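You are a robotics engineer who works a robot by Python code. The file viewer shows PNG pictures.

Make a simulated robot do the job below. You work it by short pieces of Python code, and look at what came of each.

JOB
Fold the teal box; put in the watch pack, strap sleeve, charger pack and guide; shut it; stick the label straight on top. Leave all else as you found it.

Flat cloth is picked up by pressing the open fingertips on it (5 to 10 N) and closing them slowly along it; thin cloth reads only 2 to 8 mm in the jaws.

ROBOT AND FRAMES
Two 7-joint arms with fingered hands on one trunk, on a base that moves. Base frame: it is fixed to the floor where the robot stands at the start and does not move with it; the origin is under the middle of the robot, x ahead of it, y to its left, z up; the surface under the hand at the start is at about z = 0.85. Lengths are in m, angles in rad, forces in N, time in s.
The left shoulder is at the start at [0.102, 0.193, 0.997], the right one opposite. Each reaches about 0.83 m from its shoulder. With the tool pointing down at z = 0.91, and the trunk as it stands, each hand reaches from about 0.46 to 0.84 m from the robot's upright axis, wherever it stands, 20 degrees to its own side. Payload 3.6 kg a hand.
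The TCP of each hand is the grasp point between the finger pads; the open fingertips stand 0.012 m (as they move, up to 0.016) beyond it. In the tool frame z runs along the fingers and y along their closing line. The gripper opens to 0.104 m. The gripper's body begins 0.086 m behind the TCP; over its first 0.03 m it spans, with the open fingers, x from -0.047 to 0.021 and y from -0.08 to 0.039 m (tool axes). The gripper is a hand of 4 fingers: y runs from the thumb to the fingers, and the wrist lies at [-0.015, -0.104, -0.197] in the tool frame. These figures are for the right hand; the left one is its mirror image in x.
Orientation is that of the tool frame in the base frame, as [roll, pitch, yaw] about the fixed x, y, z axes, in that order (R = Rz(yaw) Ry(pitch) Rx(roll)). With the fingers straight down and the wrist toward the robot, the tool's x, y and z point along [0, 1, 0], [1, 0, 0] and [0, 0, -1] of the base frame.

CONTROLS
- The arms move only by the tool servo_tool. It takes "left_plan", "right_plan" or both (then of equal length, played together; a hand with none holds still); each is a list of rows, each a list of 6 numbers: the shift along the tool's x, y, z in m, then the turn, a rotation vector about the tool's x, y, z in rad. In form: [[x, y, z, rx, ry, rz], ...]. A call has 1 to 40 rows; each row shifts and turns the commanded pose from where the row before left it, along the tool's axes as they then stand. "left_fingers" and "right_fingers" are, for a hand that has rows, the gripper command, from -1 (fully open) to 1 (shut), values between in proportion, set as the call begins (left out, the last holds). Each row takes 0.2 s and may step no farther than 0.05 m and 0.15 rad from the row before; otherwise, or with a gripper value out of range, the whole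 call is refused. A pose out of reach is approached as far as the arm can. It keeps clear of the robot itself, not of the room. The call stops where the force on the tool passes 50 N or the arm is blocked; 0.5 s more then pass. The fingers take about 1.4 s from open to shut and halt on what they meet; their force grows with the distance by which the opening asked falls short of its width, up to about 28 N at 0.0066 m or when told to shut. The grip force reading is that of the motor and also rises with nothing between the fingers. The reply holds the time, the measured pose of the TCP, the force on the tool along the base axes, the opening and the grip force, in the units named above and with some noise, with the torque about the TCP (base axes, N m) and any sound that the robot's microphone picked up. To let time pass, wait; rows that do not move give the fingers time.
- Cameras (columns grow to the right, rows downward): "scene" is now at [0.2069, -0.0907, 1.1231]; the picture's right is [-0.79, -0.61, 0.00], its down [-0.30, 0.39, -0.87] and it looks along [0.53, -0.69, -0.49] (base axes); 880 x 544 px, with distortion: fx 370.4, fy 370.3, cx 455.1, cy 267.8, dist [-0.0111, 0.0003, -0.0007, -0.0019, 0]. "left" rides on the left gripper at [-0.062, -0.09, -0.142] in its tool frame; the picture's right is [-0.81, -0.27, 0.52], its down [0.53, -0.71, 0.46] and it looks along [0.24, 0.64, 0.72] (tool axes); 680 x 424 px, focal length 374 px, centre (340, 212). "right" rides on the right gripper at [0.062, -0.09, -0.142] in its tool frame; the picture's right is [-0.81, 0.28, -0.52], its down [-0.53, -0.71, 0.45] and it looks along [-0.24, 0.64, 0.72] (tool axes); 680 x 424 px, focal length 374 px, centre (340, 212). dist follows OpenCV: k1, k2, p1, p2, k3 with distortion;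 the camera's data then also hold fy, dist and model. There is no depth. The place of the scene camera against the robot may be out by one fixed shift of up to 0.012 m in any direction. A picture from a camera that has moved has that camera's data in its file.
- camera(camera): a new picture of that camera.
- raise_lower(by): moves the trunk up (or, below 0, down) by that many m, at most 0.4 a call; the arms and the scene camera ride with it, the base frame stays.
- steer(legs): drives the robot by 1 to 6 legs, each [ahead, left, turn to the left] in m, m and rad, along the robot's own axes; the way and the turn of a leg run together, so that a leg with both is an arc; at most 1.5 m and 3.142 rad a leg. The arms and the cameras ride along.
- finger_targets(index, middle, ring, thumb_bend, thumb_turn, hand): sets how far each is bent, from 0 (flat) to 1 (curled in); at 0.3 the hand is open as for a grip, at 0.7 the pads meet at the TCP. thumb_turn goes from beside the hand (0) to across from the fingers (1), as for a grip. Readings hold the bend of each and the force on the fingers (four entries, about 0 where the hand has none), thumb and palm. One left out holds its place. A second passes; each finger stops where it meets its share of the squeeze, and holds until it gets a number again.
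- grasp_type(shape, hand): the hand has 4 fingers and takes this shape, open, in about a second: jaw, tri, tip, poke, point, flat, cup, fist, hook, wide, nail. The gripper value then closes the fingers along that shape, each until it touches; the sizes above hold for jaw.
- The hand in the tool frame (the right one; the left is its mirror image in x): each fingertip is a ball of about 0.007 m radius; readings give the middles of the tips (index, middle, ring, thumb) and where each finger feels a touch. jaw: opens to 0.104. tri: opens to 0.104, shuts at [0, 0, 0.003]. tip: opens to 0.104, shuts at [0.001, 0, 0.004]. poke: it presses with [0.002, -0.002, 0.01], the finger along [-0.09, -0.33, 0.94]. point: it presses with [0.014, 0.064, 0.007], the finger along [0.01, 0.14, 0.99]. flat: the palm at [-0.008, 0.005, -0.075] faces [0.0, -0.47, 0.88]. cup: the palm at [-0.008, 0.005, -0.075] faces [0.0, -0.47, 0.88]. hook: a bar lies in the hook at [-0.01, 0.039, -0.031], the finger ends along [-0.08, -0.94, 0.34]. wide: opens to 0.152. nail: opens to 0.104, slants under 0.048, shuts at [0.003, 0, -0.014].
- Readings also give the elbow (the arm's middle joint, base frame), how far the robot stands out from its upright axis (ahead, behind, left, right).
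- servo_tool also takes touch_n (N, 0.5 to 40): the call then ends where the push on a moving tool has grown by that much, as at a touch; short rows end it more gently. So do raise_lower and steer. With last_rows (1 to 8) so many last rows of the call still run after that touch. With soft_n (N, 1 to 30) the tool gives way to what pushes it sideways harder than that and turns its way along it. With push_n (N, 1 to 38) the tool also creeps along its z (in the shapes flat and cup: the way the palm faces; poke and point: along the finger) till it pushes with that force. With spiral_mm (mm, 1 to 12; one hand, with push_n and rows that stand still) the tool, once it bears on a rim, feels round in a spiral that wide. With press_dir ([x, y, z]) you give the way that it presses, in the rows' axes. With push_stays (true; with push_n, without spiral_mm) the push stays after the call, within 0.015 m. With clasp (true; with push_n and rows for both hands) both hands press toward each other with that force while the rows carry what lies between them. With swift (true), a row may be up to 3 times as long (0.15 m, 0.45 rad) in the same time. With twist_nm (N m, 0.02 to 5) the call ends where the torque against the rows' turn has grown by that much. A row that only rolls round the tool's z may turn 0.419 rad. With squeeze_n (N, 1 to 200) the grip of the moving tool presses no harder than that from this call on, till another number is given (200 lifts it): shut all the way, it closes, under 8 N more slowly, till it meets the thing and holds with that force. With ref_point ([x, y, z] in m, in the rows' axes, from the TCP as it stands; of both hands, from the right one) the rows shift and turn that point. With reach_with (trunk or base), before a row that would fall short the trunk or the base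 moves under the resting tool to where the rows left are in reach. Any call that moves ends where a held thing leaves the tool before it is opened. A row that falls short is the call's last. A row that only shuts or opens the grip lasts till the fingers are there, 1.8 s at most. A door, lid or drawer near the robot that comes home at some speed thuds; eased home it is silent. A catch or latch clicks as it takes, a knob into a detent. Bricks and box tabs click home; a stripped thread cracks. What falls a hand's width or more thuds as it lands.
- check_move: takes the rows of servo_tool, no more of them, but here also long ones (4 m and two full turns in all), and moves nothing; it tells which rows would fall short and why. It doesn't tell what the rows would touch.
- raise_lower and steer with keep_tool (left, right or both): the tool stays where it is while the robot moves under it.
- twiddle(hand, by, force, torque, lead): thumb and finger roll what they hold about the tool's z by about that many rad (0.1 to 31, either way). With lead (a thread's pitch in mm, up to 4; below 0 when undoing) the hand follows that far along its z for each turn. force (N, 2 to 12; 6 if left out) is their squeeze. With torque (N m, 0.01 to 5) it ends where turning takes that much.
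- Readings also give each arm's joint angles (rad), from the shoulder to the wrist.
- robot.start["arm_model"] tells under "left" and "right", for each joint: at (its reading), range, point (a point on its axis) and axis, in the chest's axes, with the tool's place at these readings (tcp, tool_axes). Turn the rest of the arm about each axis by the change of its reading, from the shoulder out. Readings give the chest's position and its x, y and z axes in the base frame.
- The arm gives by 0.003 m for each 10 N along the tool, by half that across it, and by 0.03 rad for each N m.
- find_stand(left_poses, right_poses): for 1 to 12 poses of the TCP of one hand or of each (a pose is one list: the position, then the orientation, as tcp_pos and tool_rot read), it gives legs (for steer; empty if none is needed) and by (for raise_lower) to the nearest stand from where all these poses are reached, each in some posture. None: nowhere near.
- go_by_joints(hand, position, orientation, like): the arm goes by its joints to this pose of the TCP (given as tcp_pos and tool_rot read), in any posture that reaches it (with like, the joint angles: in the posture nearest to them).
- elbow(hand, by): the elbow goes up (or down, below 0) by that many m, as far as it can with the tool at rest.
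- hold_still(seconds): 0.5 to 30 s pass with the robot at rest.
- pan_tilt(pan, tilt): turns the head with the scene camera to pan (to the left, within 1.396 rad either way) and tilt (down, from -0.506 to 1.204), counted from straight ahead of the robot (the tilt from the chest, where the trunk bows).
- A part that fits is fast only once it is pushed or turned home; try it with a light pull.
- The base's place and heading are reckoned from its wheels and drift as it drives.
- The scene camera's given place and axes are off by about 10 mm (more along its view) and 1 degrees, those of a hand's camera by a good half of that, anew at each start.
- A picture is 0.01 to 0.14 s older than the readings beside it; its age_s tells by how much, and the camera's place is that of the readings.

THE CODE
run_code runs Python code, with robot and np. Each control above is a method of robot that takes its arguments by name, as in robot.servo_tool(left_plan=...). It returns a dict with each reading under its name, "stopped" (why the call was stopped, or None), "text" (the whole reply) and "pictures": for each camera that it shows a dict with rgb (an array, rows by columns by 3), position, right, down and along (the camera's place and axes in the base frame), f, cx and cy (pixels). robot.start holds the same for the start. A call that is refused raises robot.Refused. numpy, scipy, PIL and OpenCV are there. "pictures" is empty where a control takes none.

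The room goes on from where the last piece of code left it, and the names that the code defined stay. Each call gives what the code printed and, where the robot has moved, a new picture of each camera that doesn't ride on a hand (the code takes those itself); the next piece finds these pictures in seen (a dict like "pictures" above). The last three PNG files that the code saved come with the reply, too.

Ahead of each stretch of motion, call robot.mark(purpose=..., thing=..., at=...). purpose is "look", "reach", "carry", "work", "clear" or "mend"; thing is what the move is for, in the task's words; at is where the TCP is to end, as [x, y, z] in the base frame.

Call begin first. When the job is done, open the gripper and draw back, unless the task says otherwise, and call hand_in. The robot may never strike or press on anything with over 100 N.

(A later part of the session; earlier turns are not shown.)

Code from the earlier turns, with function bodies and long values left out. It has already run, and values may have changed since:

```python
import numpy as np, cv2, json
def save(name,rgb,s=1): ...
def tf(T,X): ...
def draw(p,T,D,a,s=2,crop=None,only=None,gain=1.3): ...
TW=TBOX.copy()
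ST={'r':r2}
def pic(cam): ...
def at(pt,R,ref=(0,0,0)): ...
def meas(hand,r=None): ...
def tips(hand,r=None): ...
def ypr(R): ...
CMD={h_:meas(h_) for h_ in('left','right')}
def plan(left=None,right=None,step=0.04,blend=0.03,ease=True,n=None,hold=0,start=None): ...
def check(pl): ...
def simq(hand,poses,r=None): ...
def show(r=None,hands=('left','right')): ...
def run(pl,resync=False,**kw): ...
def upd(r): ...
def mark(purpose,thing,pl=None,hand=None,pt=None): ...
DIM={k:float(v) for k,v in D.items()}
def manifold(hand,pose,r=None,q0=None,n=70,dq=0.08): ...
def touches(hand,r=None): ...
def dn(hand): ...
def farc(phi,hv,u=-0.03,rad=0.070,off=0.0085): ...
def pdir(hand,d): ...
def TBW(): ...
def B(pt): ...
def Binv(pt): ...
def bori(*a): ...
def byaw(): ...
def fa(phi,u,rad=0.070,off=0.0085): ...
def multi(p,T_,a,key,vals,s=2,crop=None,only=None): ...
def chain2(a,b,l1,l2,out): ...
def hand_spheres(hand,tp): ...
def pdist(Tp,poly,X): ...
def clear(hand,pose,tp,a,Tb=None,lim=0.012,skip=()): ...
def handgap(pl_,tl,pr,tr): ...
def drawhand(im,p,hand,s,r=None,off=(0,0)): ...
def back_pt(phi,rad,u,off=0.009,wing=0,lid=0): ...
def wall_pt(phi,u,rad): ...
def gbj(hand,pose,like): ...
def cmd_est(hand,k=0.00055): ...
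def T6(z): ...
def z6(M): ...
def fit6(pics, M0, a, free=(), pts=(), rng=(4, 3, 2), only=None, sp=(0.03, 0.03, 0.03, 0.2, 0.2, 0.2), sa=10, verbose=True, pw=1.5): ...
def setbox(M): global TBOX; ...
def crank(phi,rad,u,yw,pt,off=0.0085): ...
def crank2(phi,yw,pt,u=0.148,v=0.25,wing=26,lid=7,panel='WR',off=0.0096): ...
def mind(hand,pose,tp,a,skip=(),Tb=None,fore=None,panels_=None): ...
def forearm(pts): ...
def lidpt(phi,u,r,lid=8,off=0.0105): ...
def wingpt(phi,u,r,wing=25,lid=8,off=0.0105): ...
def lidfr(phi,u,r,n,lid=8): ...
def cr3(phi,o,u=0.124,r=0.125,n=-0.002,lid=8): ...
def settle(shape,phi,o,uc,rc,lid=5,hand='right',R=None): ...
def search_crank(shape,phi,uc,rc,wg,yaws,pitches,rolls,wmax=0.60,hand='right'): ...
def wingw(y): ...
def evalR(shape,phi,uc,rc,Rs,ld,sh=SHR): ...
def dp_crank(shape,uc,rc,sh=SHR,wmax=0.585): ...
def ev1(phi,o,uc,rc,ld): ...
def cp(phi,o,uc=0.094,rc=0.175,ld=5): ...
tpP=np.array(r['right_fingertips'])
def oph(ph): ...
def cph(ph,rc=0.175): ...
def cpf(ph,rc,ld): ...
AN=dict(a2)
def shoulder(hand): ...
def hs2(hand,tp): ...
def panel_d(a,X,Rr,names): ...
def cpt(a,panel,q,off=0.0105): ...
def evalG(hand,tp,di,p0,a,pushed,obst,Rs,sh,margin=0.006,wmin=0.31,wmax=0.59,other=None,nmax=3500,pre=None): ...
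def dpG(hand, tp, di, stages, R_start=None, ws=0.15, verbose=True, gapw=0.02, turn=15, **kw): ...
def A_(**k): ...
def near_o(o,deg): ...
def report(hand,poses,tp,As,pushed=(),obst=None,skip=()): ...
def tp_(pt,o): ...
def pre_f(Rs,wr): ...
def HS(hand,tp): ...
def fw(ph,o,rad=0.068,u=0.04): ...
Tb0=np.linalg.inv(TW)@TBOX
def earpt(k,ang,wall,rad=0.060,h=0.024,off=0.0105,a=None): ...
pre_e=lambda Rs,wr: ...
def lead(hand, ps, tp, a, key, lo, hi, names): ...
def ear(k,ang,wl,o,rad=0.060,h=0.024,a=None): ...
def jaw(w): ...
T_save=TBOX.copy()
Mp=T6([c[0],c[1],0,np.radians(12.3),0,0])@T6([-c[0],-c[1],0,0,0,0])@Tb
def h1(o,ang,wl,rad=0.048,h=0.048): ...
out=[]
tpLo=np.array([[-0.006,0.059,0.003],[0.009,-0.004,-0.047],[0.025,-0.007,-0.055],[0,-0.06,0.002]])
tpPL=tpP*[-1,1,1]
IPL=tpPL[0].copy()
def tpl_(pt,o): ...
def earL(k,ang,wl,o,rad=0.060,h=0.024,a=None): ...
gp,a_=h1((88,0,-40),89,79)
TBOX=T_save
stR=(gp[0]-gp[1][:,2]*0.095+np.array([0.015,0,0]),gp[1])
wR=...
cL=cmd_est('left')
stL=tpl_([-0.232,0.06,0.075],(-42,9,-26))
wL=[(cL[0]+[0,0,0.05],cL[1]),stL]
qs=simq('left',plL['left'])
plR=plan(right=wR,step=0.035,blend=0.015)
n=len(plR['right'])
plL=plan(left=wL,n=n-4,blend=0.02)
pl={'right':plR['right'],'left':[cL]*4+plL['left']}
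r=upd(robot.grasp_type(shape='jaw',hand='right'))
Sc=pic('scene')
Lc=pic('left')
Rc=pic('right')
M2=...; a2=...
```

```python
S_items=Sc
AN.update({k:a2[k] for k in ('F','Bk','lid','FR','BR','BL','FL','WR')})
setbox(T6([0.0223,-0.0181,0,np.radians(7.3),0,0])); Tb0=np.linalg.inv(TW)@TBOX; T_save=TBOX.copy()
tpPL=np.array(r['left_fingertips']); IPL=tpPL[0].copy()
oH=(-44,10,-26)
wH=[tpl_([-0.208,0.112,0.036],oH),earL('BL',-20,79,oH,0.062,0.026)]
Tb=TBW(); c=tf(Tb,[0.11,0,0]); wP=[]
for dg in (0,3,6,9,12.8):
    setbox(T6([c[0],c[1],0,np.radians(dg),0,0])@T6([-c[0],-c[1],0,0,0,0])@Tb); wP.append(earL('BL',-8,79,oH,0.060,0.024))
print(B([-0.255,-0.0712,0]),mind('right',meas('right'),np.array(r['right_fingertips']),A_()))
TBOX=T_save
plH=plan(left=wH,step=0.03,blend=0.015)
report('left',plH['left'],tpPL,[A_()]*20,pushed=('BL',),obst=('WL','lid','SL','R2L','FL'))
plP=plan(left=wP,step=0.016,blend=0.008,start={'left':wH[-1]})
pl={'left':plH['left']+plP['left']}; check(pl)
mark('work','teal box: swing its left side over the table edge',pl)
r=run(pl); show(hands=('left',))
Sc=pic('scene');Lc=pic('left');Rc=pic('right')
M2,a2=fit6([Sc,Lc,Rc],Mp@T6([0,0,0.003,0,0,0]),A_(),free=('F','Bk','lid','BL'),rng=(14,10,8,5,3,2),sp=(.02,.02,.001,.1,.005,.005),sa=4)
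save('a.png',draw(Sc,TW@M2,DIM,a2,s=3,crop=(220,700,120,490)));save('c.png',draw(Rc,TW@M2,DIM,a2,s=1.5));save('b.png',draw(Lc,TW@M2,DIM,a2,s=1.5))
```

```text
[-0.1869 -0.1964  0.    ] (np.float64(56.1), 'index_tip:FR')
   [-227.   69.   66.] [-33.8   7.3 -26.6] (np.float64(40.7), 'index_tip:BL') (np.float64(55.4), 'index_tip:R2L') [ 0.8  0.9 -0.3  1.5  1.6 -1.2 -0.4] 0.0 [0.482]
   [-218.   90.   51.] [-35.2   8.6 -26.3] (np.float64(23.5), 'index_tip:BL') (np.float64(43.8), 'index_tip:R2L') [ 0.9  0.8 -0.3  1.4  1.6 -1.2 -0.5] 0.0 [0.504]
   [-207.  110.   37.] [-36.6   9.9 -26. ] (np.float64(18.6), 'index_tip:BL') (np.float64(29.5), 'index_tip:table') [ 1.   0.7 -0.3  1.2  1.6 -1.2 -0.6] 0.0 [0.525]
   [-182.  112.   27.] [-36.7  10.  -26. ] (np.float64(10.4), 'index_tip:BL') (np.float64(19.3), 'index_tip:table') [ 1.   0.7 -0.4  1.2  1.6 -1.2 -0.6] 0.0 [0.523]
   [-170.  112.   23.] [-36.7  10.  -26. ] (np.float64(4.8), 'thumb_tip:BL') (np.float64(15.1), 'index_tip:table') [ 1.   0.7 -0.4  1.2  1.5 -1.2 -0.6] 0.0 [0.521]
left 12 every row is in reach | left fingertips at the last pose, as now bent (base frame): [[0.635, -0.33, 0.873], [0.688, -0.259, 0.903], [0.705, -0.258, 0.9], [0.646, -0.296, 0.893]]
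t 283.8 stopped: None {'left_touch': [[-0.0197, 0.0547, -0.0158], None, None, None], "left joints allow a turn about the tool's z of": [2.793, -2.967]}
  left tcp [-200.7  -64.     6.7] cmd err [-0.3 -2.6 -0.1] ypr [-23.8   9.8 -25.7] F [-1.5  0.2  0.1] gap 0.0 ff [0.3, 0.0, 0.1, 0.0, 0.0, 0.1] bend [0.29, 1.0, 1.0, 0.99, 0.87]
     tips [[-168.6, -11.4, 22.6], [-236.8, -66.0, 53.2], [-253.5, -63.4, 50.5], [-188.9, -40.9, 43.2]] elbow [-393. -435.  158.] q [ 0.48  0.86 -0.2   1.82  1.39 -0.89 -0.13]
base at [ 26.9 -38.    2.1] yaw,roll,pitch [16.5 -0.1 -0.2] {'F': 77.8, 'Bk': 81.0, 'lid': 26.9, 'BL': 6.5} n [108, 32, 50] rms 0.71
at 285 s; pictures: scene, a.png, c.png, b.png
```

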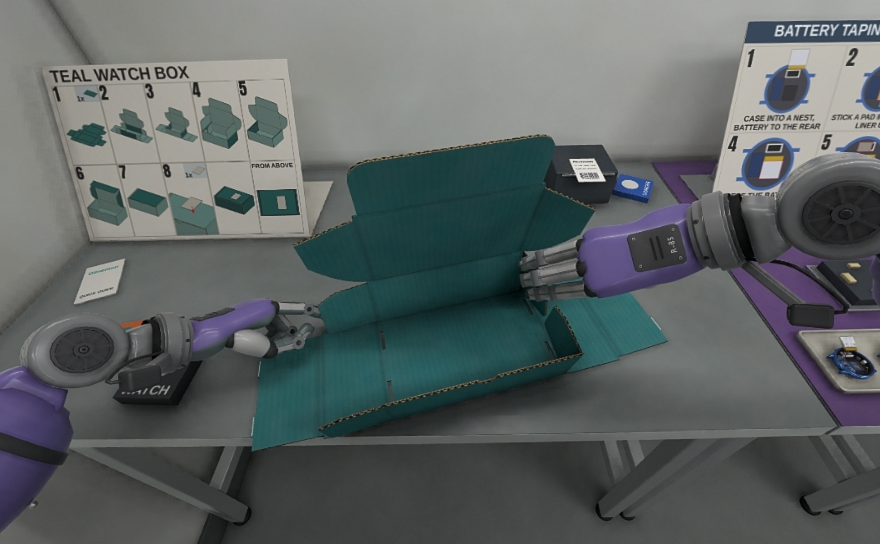

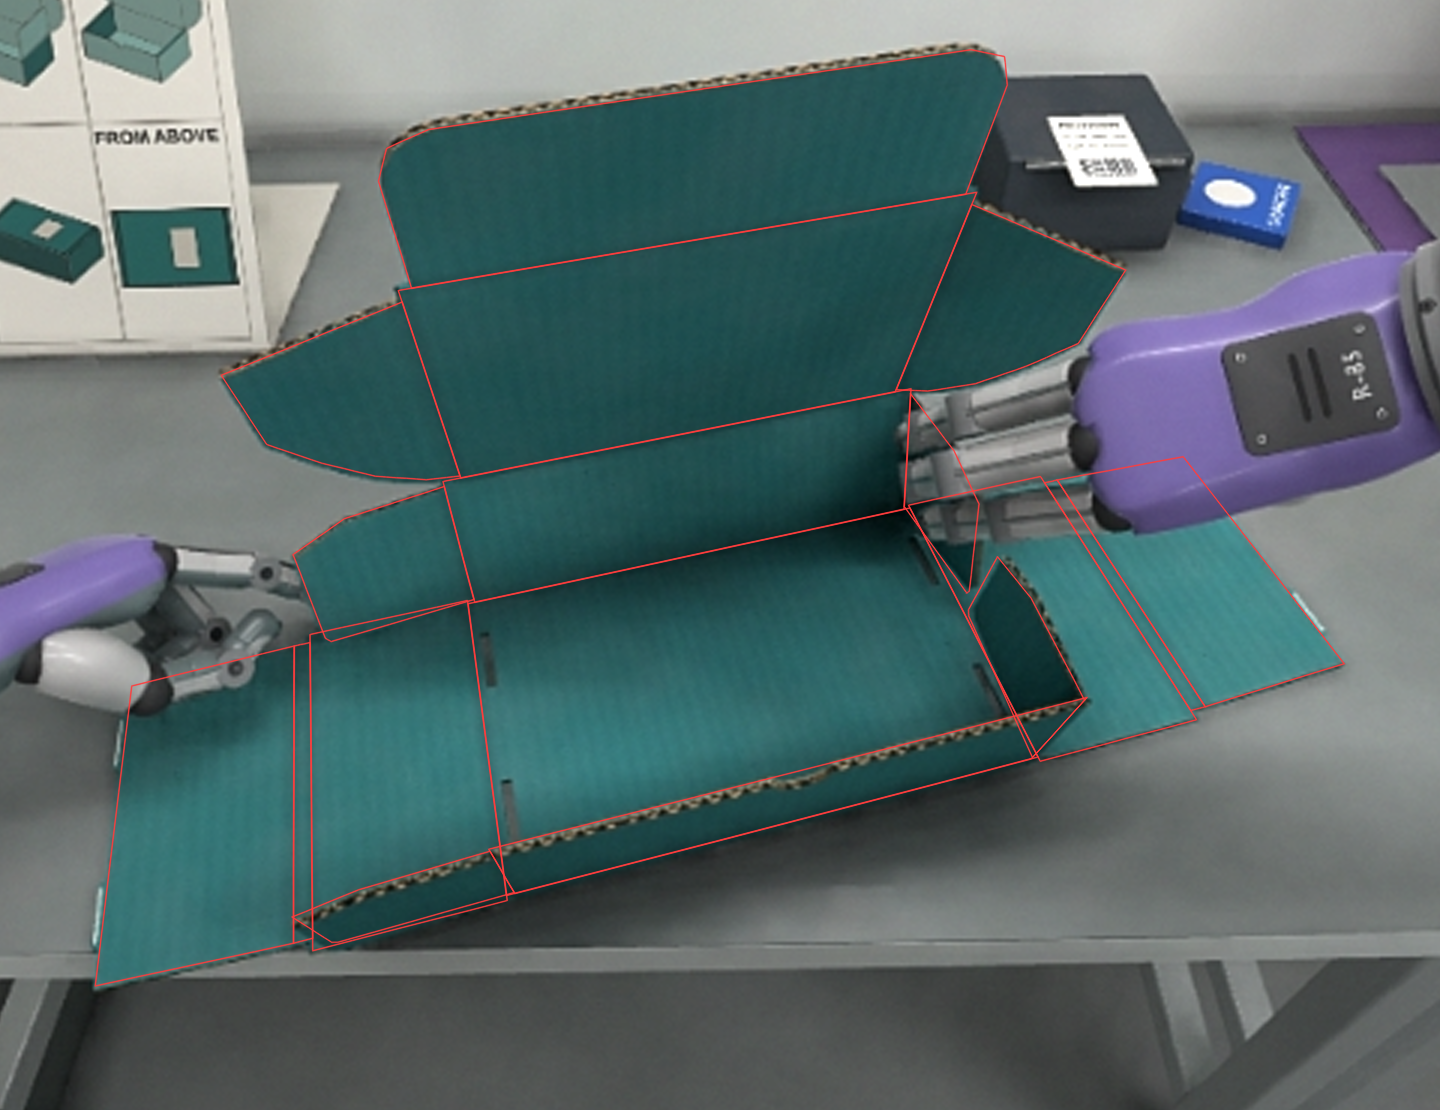

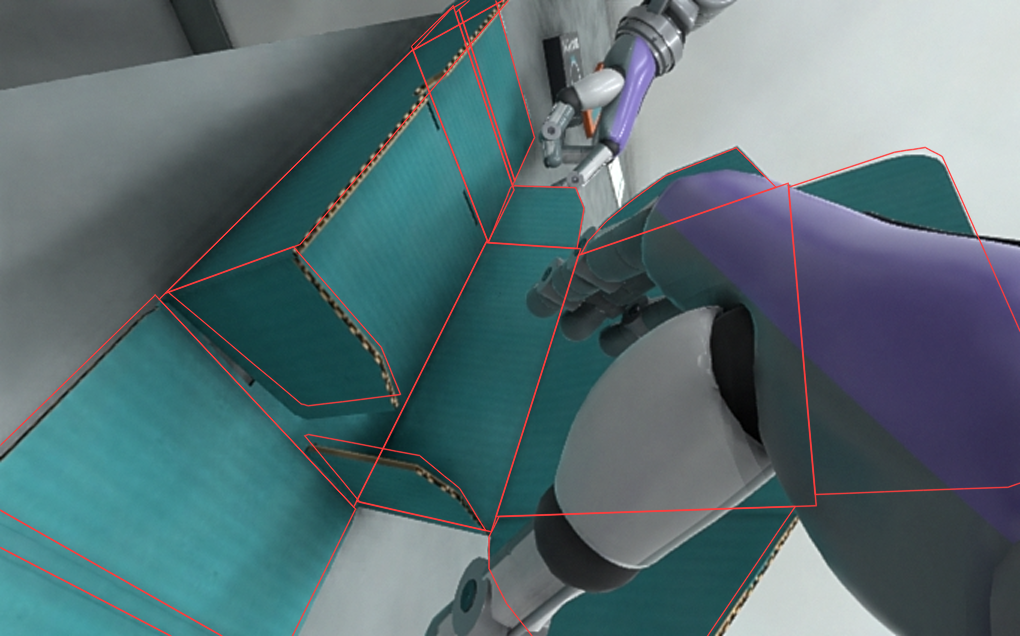

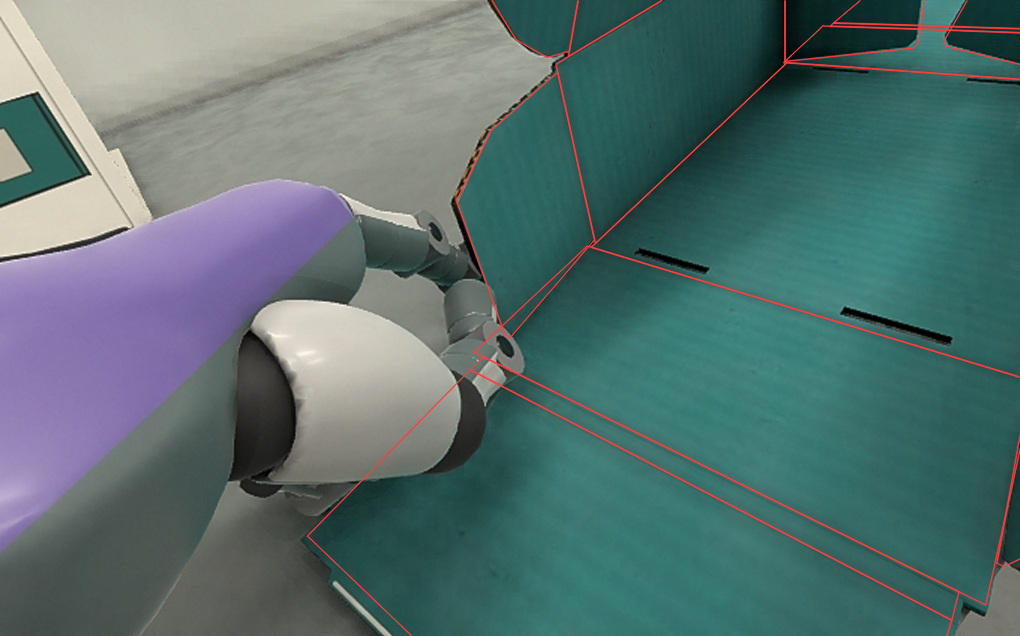

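```python
setbox(M2); AN.update(Bk=81,BL=6.5,F=78)
Tb=TBW(); c=tf(Tb,[0.12,0,0]); Mq=T6([c[0],c[1],0,np.radians(2.3),0,0])@T6([-c[0],-c[1],0,0,0,0])
pL=CMD['left']; pL2=(tf(Mq,pL[0]),Mq[:3,:3]@pL[1])
setbox(Mq@Tb); Tb0=np.linalg.inv(TW)@TBOX; print(z6(Tb0))
gp,a_=h1((88,0,-36),87,81,0.046,0.046)
wR=[(gp[0]-gp[1][:,2]*0.055,gp[1]),gp]
plR=plan(right=wR,step=0.025,blend=0.012,hold=1); n=len(plR['right'])
for i,ps in enumerate(plR['right']): print(mind('right',ps,jaw(0.104 if i<2 else 0.07 if i<4 else 0.045),A_()))
plL=plan(left=[pL2],n=3,hold=n-3)
pl={'left':plL['left'],'right':plR['right']}; check(pl)
mark('reach','teal box: back right ear, to hold the box',pl,'right')
r=run(pl,right_fingers=0.15); show()
Sc=pic('scene');Lc=pic('left');Rc=pic('right')
M2,a2=fit6([Sc,Lc,Rc],Tb0,A_(),free=('F','Bk','lid','BL','BR','FR'),rng=(6,4,3,2),sp=(.01,.01,.001,.05,.005,.005),sa=4)
save('a.png',draw(Sc,TW@M2,DIM,a2,s=3,crop=(220,700,120,490)));save('c.png',draw(Rc,TW@M2,DIM,a2,s=1.5));save('b.png',draw(Lc,TW@M2,DIM,a2,s=1.5))
```

```text
[ 0.0283 -0.0425  0.003   0.3289  0.      0.    ]
(np.float64(54.2), 'index_tip:FR')
(np.float64(45.6), 'ring_tip:lid')
(np.float64(37.5), 'ring_tip:lid')
(np.float64(31.0), 'ring_tip:lid')
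(np.float64(20.3), 'middle_tip:BR')
(np.float64(19.8), 'middle_tip:BR')
(np.float64(19.8), 'middle_tip:BR')
left 7 every row is in reach | left fingertips at the last pose, as now bent (base frame): [[0.632, -0.317, 0.872], [0.681, -0.245, 0.903], [0.698, -0.244, 0.9], [0.641, -0.283, 0.893]]
right 7 every row is in reach | right fingertips at the last pose, as now bent (base frame): [[0.403, -0.41, 0.903], [0.411, -0.422, 0.913], [0.417, -0.43, 0.925], [0.304, -0.475, 0.908]]
t 289.3 stopped: None {"left joints allow a turn about the tool's z of": [2.967, -2.793], "right joints allow a turn about the tool's z of": [2.094, -3.491]}
  left tcp [-199.3  -77.     6.4] cmd err [-1.5 -1.9 -0.4] ypr [-21.5   9.8 -25.7] F [-0.2 -0.4 -0.4] gap 0.096 ff [0.2, 0.0, 0.0, 0.1, 0.1, 0.1] bend [0.29, 1.0, 1.0, 0.99, 0.87]
     tips [[-170.4, -21.5, 21.2], [-235.4, -80.4, 52.9], [-252.2, -78.5, 50.2], [-188.5, -53.5, 42.9]] elbow [-400. -451.  162.] q [ 0.4   0.89 -0.18  1.89  1.35 -0.83 -0.05]
  right tcp [128.9  30.2  59.2] cmd err [-0.1 -0.2  1.2] ypr [106.8   0.2 -36.4] F [-0.9  0.5  1.1] gap 0.0445 ff [0.0, 0.0, 0.1, 0.0, 0.0, 0.0] bend [0.53, 0.53, 0.52, 0.52, 1.0]
     tips [[101.6, 19.5, 53.2], [98.1, 32.6, 62.3], [93.3, 43.3, 74.5], [157.1, 40.4, 56.9]] elbow [ 441. -264.  226.] q [ 1.23  0.89 -0.97  1.75  1.57 -0.84 -1.49]
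base at [ 29.3 -42.    1.2] yaw,roll,pitch [19.   0.  -0.2] {'F': 78.0, 'Bk': 81.4, 'lid': 25.8, 'BL': 5.9, 'BR': 89.5, 'FR': 92.0} n [108, 20, 44] rms 0.67
at 289 s; pictures: scene, a.png, c.png, b.png
```

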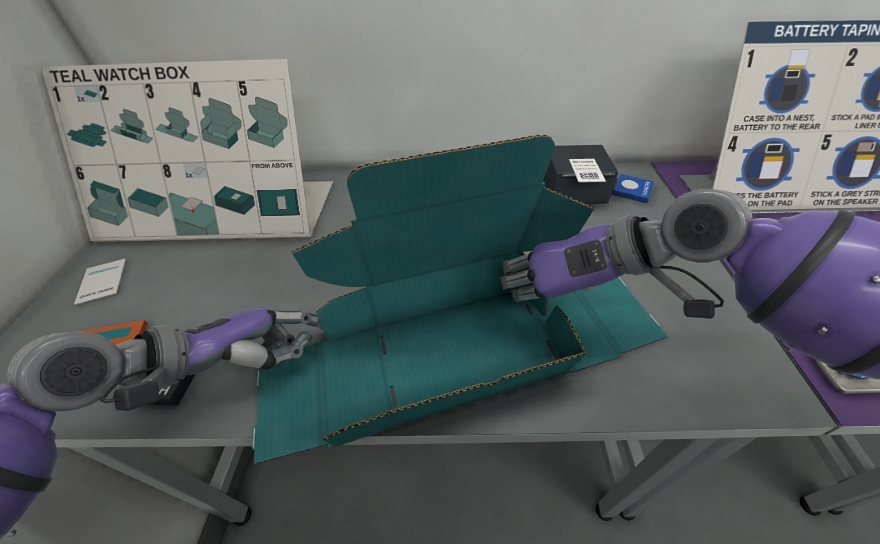

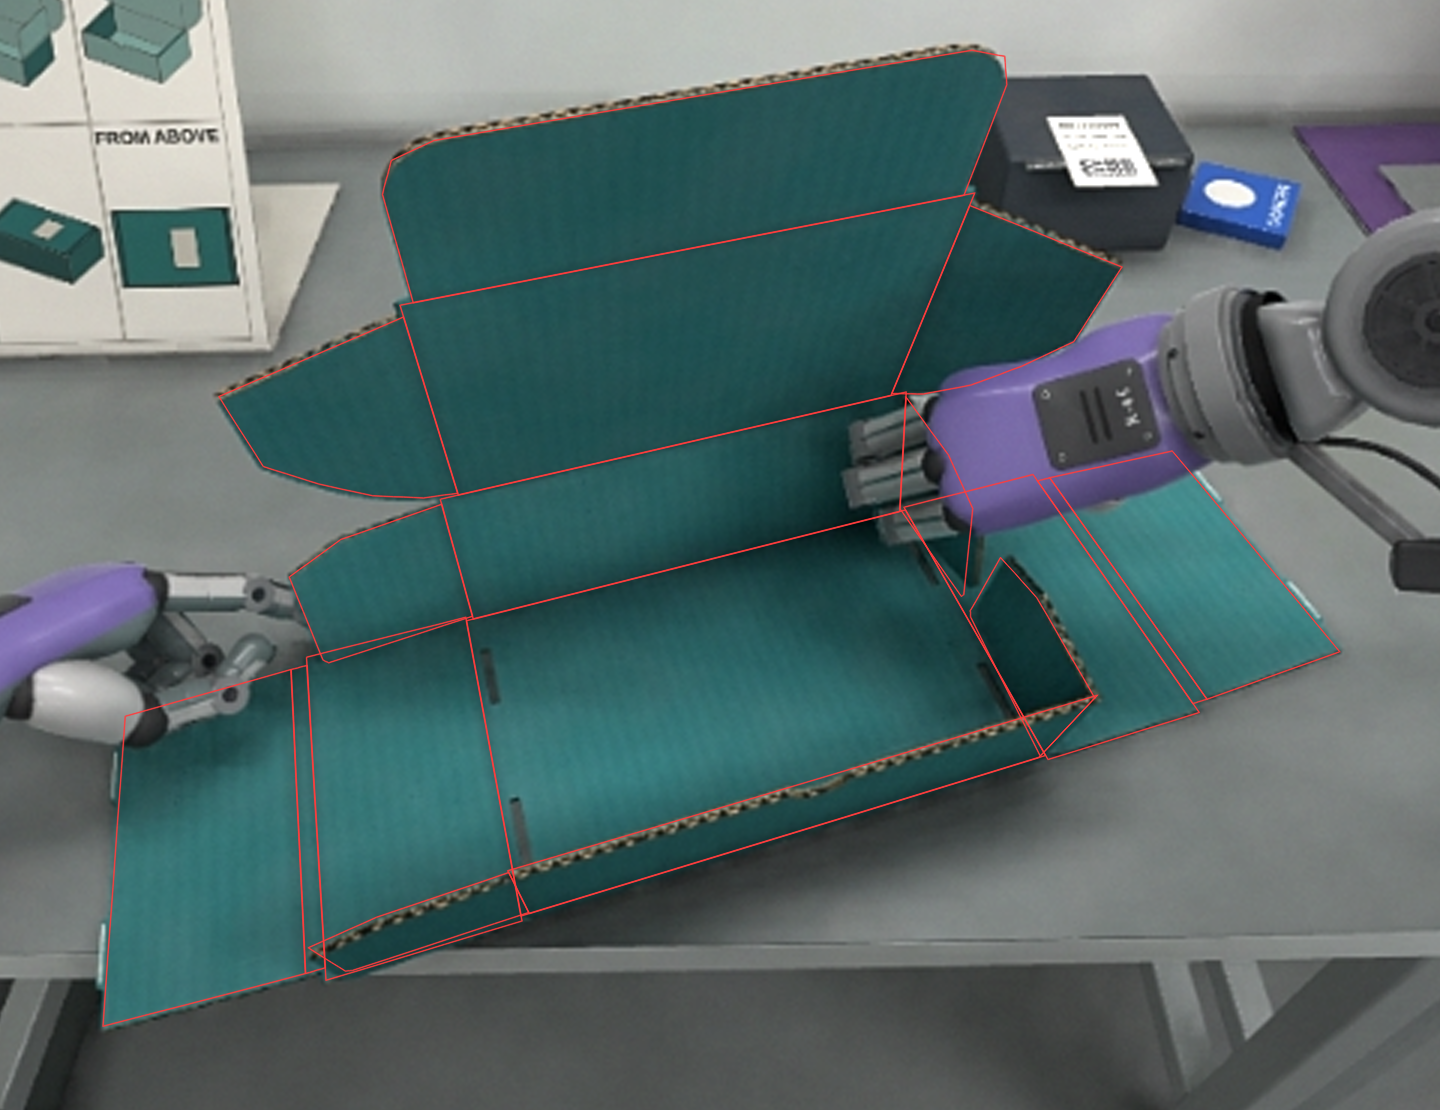

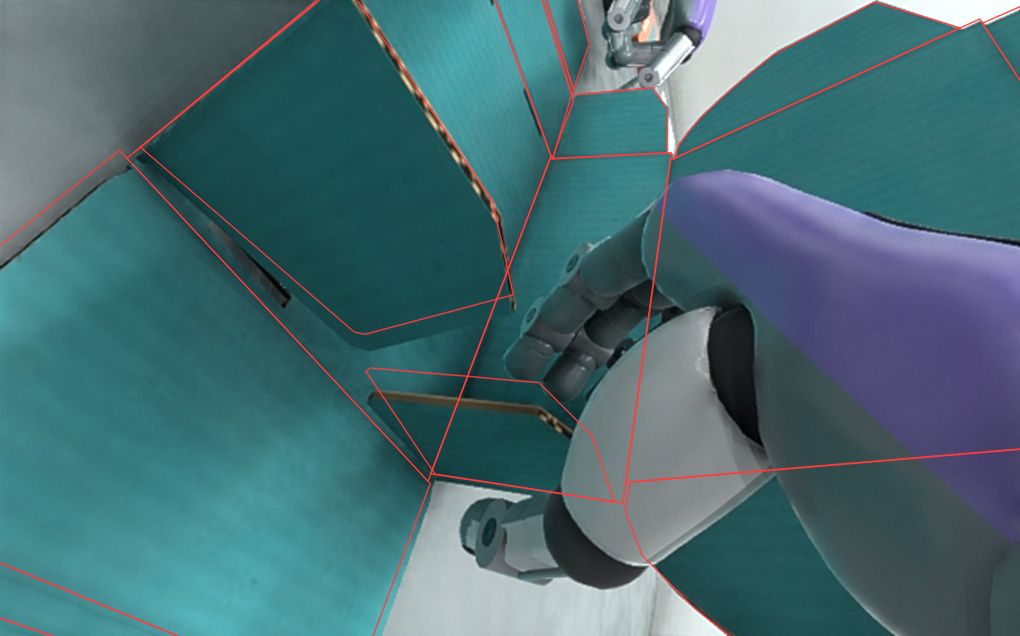

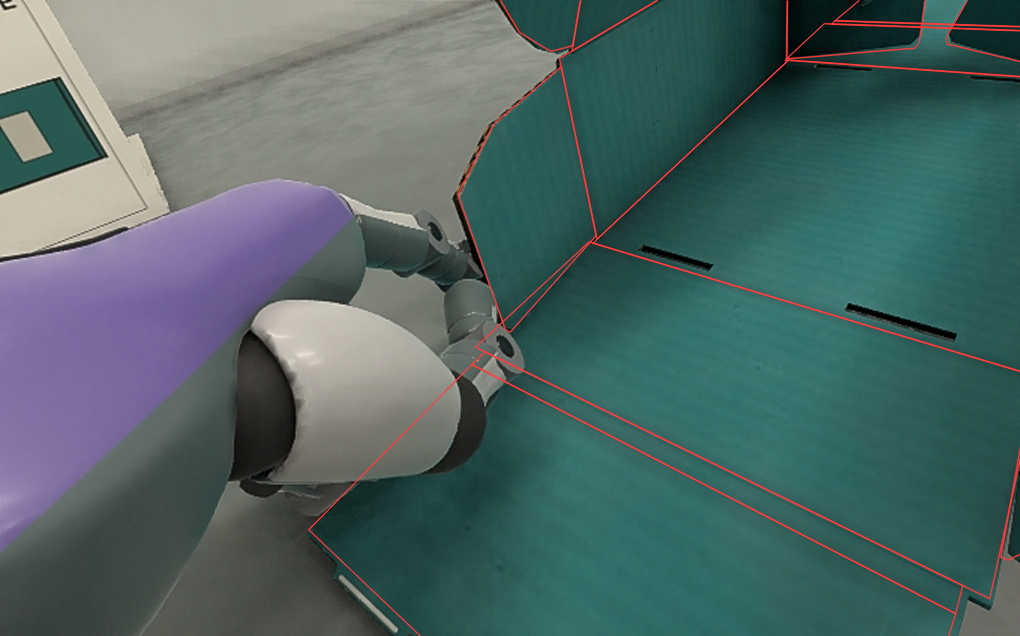

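```python
setbox(M2); Tb0=np.linalg.inv(TW)@TBOX
mark('work','teal box: hold it by the back right ear',pt=CMD['right'][0])
r=run({'right':[CMD['right']]},right_fingers=1,squeeze_n=200); show(hands=('right',))
g0,_=h1((88,0,-36),87,81.4,0.046,0.046); g1,_=h1((102,0,-40),108,90,0.046,0.046)
off=CMD['right'][0]-g0[0]; print(off)
pl=plan(right=[(g1[0]+off+[0,0,0.002],g1[1])],n=6,hold=3); check(pl)
r=run(pl,resync=True,push_n=9,press_dir=dn('right'),push_stays=True); show()
Sc=pic('scene');Lc=pic('left');Rc=pic('right')
M2,a2=fit6([Sc,Lc,Rc],Tb0,A_(Bk=90,BR=108),free=('F','Bk','lid','BL','BR','FR'),rng=(8,6,4,3,2),sp=(.01,.01,.001,.05,.005,.005),sa=6)
save('a.png',draw(Sc,TW@M2,DIM,a2,s=3,crop=(220,700,120,490)));save('c.png',draw(Rc,TW@M2,DIM,a2,s=1.5));save('b.png',draw(Lc,TW@M2,DIM,a2,s=1.5))
```

```text
t 291.4 stopped: None {'left_mean force': [0.14, -0.14, -0.39], 'right_mean force': [0.0, 0.23, -0.09], 'right_touch': [None, None, [-0.0297, 0.0, 0.0011], None], "right joints allow a turn about the tool's z of": [2.094, -3.491]}
  right tcp [129.   30.2  59.2] cmd err [ 0.  -0.2  1.2] ypr [106.8   0.2 -36.2] F [-0.2 -0.  -0.6] gap 0.004 ff [0.0, 0.0, 0.4, 0.1, 0.2, 0.1] bend [0.7, 0.7, 0.7, 0.65, 1.0]
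     tips [[124.8, 26.7, 52.3], [120.5, 39.2, 62.0], [117.1, 50.1, 75.4], [142.6, 36.0, 57.3]] elbow [ 441. -264.  226.] q [ 1.23  0.89 -0.97  1.75  1.57 -0.84 -1.49]
[-0.0009 -0.0004  0.0003]
right 9 every row is in reach | right fingertips at the last pose, as now bent (base frame): [[0.367, -0.424, 0.898], [0.377, -0.433, 0.909], [0.385, -0.44, 0.923], [0.356, -0.441, 0.903]]
t 293.3 stopped: None {'left_mean force': [0.03, -0.13, -0.01], 'right_mean force': [-4.16, 0.22, 6.91], 'right_still pressing with': 9, 'right_touch': [[0.0073, 0.002, 0.0034], [-0.0072, -0.0031, 0.0015], None, [0.0004, -0.0035, 0.0028]], "right joints allow a turn about the tool's z of": [0.873, -3.491]}
  left tcp [-197.7  -78.     5.9] cmd err [ 0.1 -2.9 -0.9] ypr [-21.5   9.8 -25.7] F [-0.7  0.3 -0.9] gap 0.0002 ff [0.0, 0.0, 0.0, 0.0, 0.0, 0.0] bend [0.29, 1.0, 1.0, 0.99, 0.87]
     tips [[-167.9, -22.5, 21.4], [-233.8, -81.4, 52.4], [-250.6, -79.5, 49.7], [-186.9, -54.5, 42.4]] elbow [-400. -451.  162.] q [ 0.4   0.89 -0.18  1.9   1.35 -0.83 -0.04]
  right tcp [118.2  20.4  49.2] cmd err [0. 0. 0.] ypr [121.   -0.4 -40.7] F [ 4.1 -1.2  8.6] gap 0.0001 ff [21.1, 4.3, 0.0, 0.1, 29.6, 0.1] bend [0.7, 0.72, 0.72, 0.68, 1.0]
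     tips [[114.5, 16.1, 43.3], [111.9, 27.6, 53.9], [107.4, 35.6, 67.3], [124.7, 23.3, 46.9]] elbow [ 431. -263.  214.] q [ 1.19  0.84 -0.93  1.67  1.75 -0.93 -1.88]
base at [ 30.  -41.9   1.4] yaw,roll,pitch [19.9 -0.  -0.6] {'F': 74.8, 'Bk': 92.2, 'lid': 26.1, 'BL': 1.7, 'BR': 108.0, 'FR': 96.1} n [103, 20, 27] rms 0.56
at 293 s; pictures: scene, a.png, c.png, b.png
```

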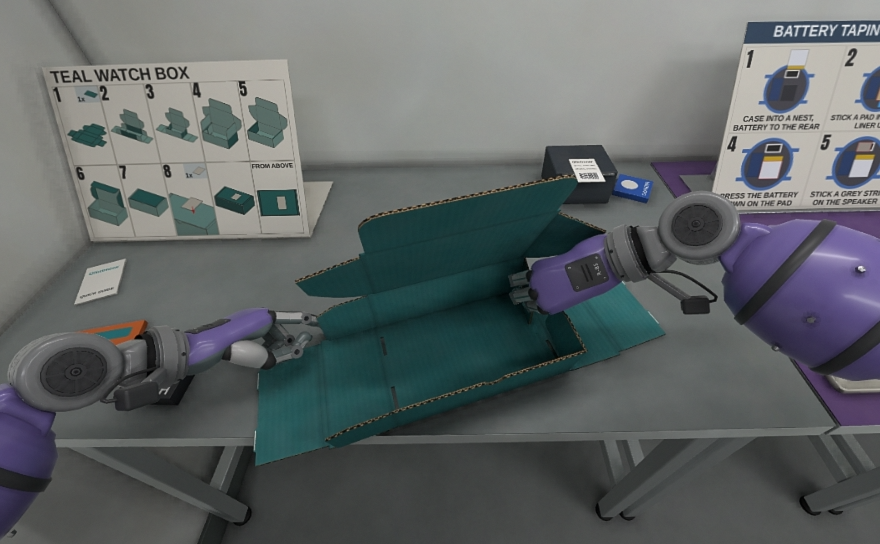

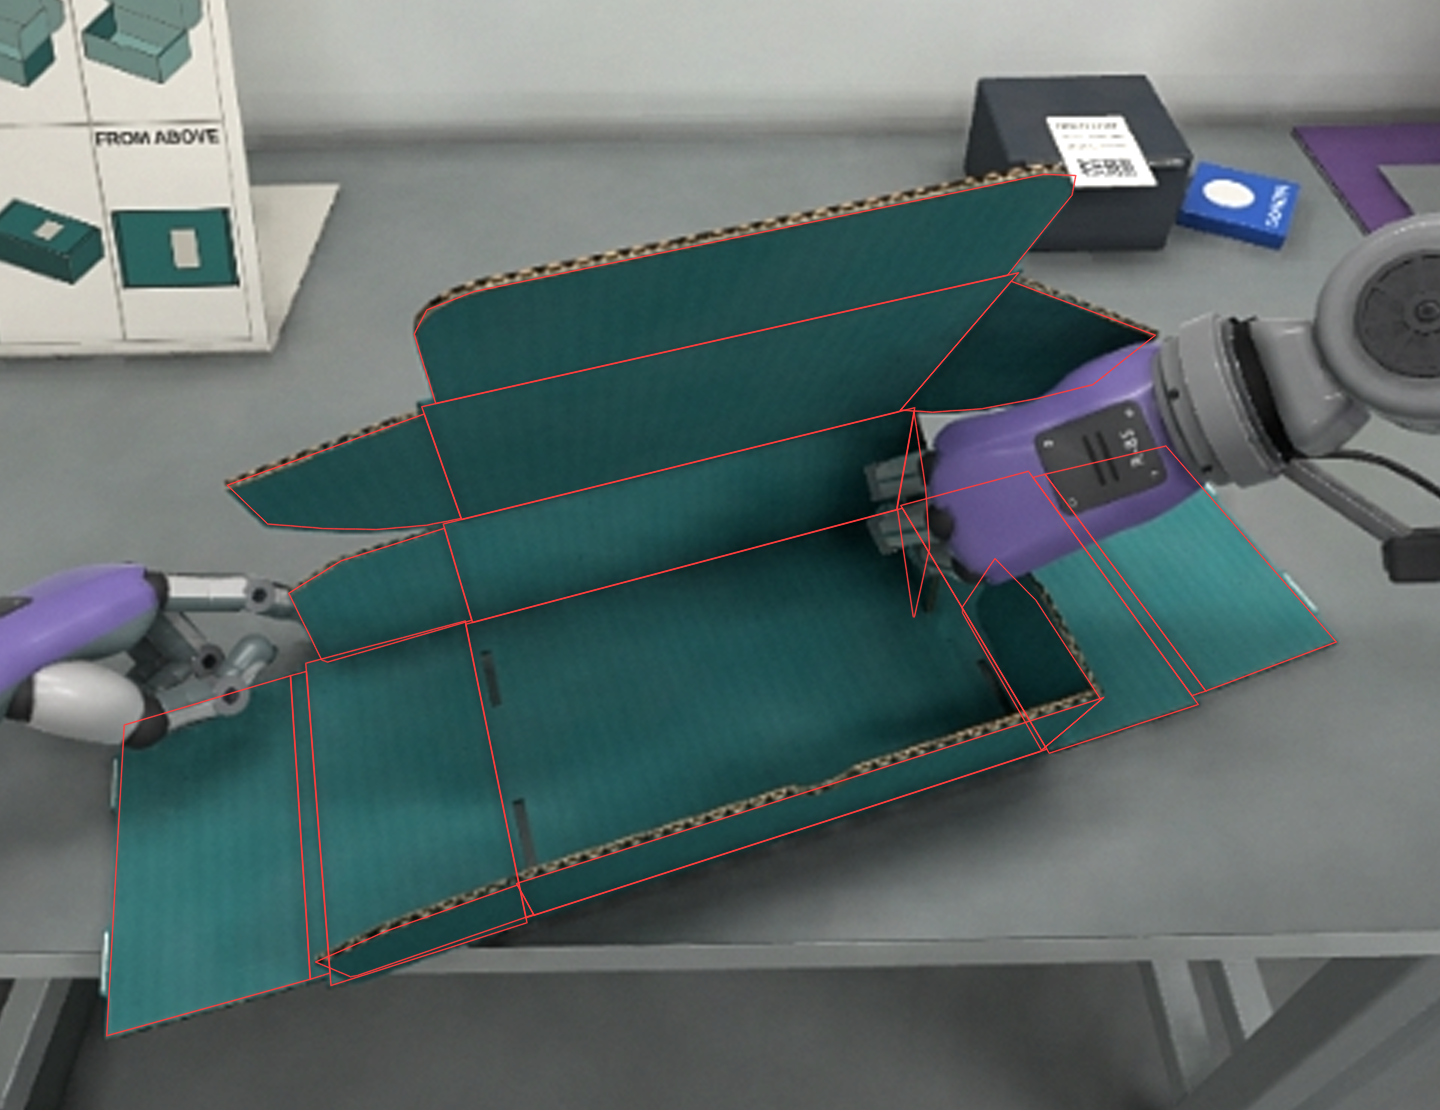

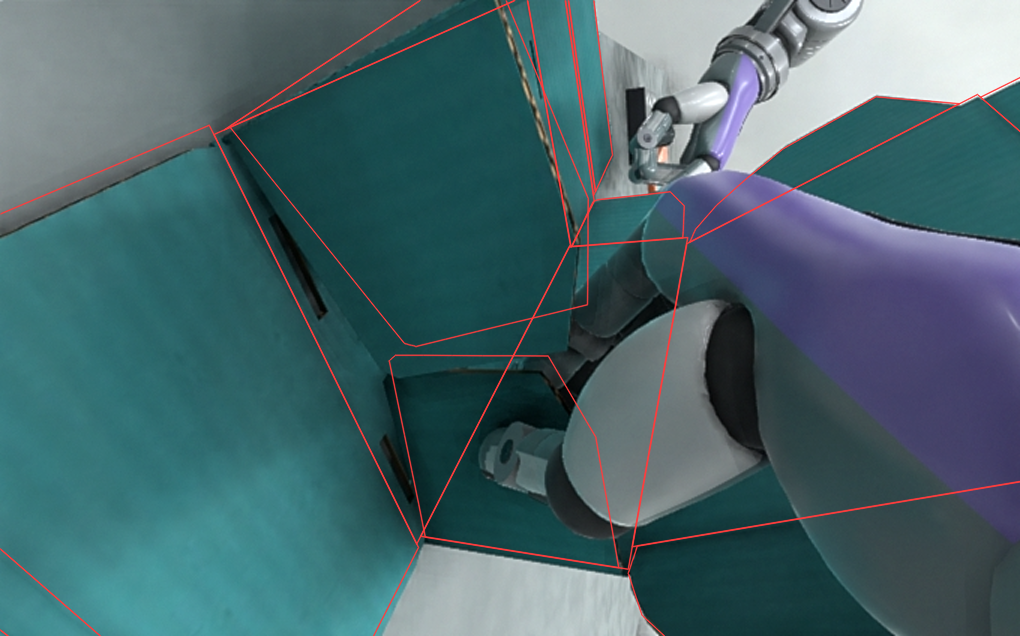

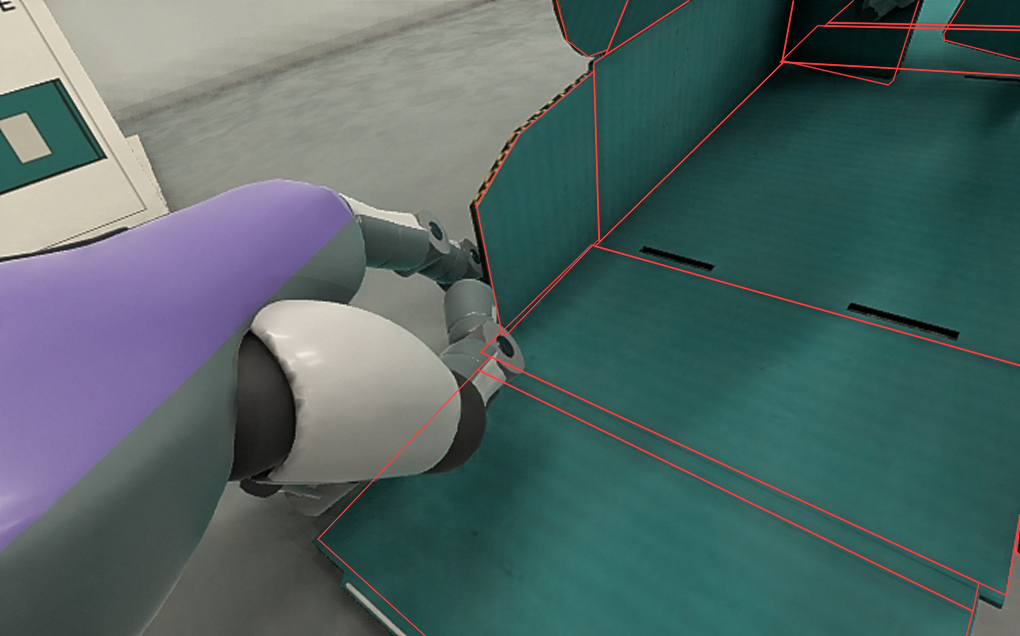

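```python
setbox(M2); Tb0=np.linalg.inv(TW)@TBOX; AN.update(Bk=92,BR=108,BL=1,F=78,FR=92,lid=26)
print(Binv(tips('left')[0]),ypr(TBW()[:3,:3].T@CMD['left'][1]))
eB=[(6,(-45,10,-26)),(22,(-47,11,-27)),(40,(-50,13,-27)),(58,(-54,16,-27)),(76,(-59,20,-25)),(94,(-65,24,-23)),(112,(-70,27,-21)),(130,(-74,30,-19)),(147,(-76,32,-17))]
w4=[earL('BL',an,91.5,o,rad=0.060,h=np.interp(an,[0,90],[0.024,0.027])) for an,o in eB]
report('left',w4,tpPL,[A_(BL=an) for an,o in eB],pushed=('BL',),obst=('F','FL','lid','WL','Bk','SL'))
pl=plan(left=w4,step=0.02,blend=0.006,hold=5); check(pl)
print(handgap(w4[-1],tpPL,meas('right'),np.array(ST['r']['right_fingertips'])))
```

```text
[-0.1795  0.0855  0.0214] [-41.5  10.  -26. ]
   [-176.   80.   27.] [-25.1  10.  -26. ] (np.float64(0.2), 'index_tip:BL') (np.float64(16.9), 'index_tip:SL') [ 0.4  0.9 -0.2  1.9  1.4 -0.9 -0.1] 0.0 [0.402]
   [-175.   63.   27.] [-27.1  11.  -27. ] (np.float64(0.2), 'index_tip:BL') (np.float64(16.9), 'index_tip:SL') [ 0.4  0.9 -0.2  1.9  1.5 -0.8 -0.2] 0.0 [0.395]
   [-168.   45.   28.] [-30.1  13.  -27. ] (np.float64(0.2), 'index_tip:BL') (np.float64(17.0), 'index_tip:SL') [ 0.3  0.9 -0.2  1.9  1.5 -0.8 -0.2] 0.0 [0.388]
   [-156.   30.   28.] [-34.1  16.  -27. ] (np.float64(0.1), 'index_tip:BL') (np.float64(17.2), 'index_tip:SL') [ 0.3  0.9 -0.2  1.9  1.5 -0.8 -0.3] 0.0 [0.386]
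   [-140.   20.   28.] [-39.1  20.  -25. ] (np.float64(0.1), 'index_tip:BL') (np.float64(17.6), 'index_tip:SL') [ 0.3  0.8 -0.2  1.9  1.6 -0.8 -0.4] 0.0 [0.388]
   [-121.   15.   28.] [-45.1  24.  -23. ] (np.float64(-0.0), 'index_tip:BL') (np.float64(15.0), 'ring:SL') [ 0.3  0.8 -0.2  1.9  1.6 -0.8 -0.6] 0.0 [0.399]
   [-102.   16.   28.] [-50.1  27.  -21. ] (np.float64(-0.1), 'index_tip:BL') (np.float64(11.0), 'ring:SL') [ 0.4  0.7 -0.2  1.8  1.7 -0.9 -0.7] 0.0 [0.414]
   [-84.  23.  29.] [-54.1  30.  -19. ] (np.float64(-0.2), 'index_tip:BL') (np.float64(9.0), 'ring:SL') [ 0.5  0.7 -0.3  1.7  1.7 -0.9 -0.8] 0.0 [0.432]
   [-70.  34.  29.] [-56.1  32.  -17. ] (np.float64(-0.2), 'index_tip:BL') (np.float64(8.1), 'ring:SL') [ 0.5  0.6 -0.3  1.7  1.7 -0.9 -0.9] 0.0 [0.447]
left 18 every row is in reach | left fingertips at the last pose, as now bent (base frame): [[0.511, -0.334, 0.878], [0.591, -0.285, 0.883], [0.606, -0.292, 0.881], [0.538, -0.302, 0.885]]
(145, 'index_tip', 'ring')
at 293 s; pictures: scene
```

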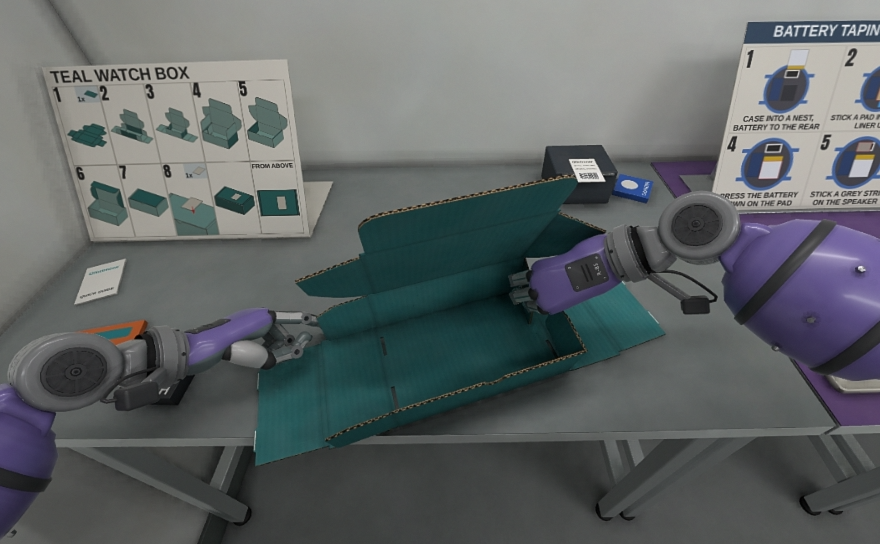

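```python
mark('work','teal box: hold it by the back right ear',pt=CMD['right'][0])
r=run({'right':[CMD['right']]*2},resync=True,push_n=13,press_dir=dn('right'),push_stays=True)
w4=[earL('BL',an,91.5,o,rad=0.060,h=np.interp(an,[0,90],[0.024,0.031])) for an,o in eB]
pl=plan(left=w4,step=0.02,blend=0.006,hold=5)
mark('work','teal box: fold the back left ear in',pl)
r=run(pl); show()
Sc=pic('scene');Lc=pic('left');Rc=pic('right')
M2,a2=fit6([Sc,Lc],Tb0,A_(BL=145),free=('F','Bk','lid','BL'),rng=(8,6,4,3,2),sp=(.01,.01,.001,.05,.005,.005),sa=6)
save('a.png',draw(Sc,TW@M2,DIM,a2,s=3,crop=(220,700,120,490)));save('c.png',draw(Rc,TW@M2,DIM,a2,s=1.5));save('b.png',draw(Lc,TW@M2,DIM,a2,s=1.5))
```

```text
t 299.0 stopped: None {'left_mean force': [-0.07, 0.6, -0.18], 'left_touch': [[-0.0104, 0.0701, 0.0047], None, None, None], 'right_mean force': [-3.85, 1.48, 13.2], 'right_still pressing with': 13, 'right_touch': [[0.0078, 0.0022, 0.0033], [-0.0085, -0.0023, 0.0009], [-0.0249, -0.0056, -0.0036], [-0.0003, -0.0038, 0.003]], "left joints allow a turn about the tool's z of": [2.443, -2.269]}
  left tcp [-94.3 -62.   -4.4] cmd err [-0.6 -1.6 -1.2] ypr [-56.   31.8 -16.8] F [-1.1 -0.   0. ] gap 0.0002 ff [0.7, 0.0, 0.0, 0.0, 0.0, 0.0] bend [0.28, 1.0, 1.0, 0.99, 0.87]
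     tips [[-47.7, -34.5, 31.4], [-136.4, -64.2, 36.8], [-150.1, -54.2, 34.8], [-81.6, -59.5, 38.4]] elbow [-335. -414.  108.] q [ 0.54  0.61 -0.29  1.68  1.7  -0.92 -0.9 ]
  right tcp [117.   19.6  47.7] cmd err [-1.3 -0.6 -1.1] ypr [120.7  -0.  -41. ] F [ 2.7 -1.  13.9] gap 0.0001 ff [24.9, 2.6, 1.4, 0.0, 31.8, 0.0] bend [0.7, 0.72, 0.73, 0.68, 1.0]
     tips [[113.6, 16.0, 41.2], [110.2, 26.6, 52.9], [108.7, 36.1, 66.0], [123.2, 24.3, 45.4]] elbow [ 434. -264.  214.] q [ 1.18  0.84 -0.93  1.66  1.76 -0.93 -1.88]
base at [ 31.5 -43.6   1.7] yaw,roll,pitch [21.8 -0.1  0.2] {'F': 79.0, 'Bk': 92.5, 'lid': 25.3, 'BL': 146.0} n [76, 50] rms 0.6
at 299 s; pictures: scene, a.png, c.png, b.png
```

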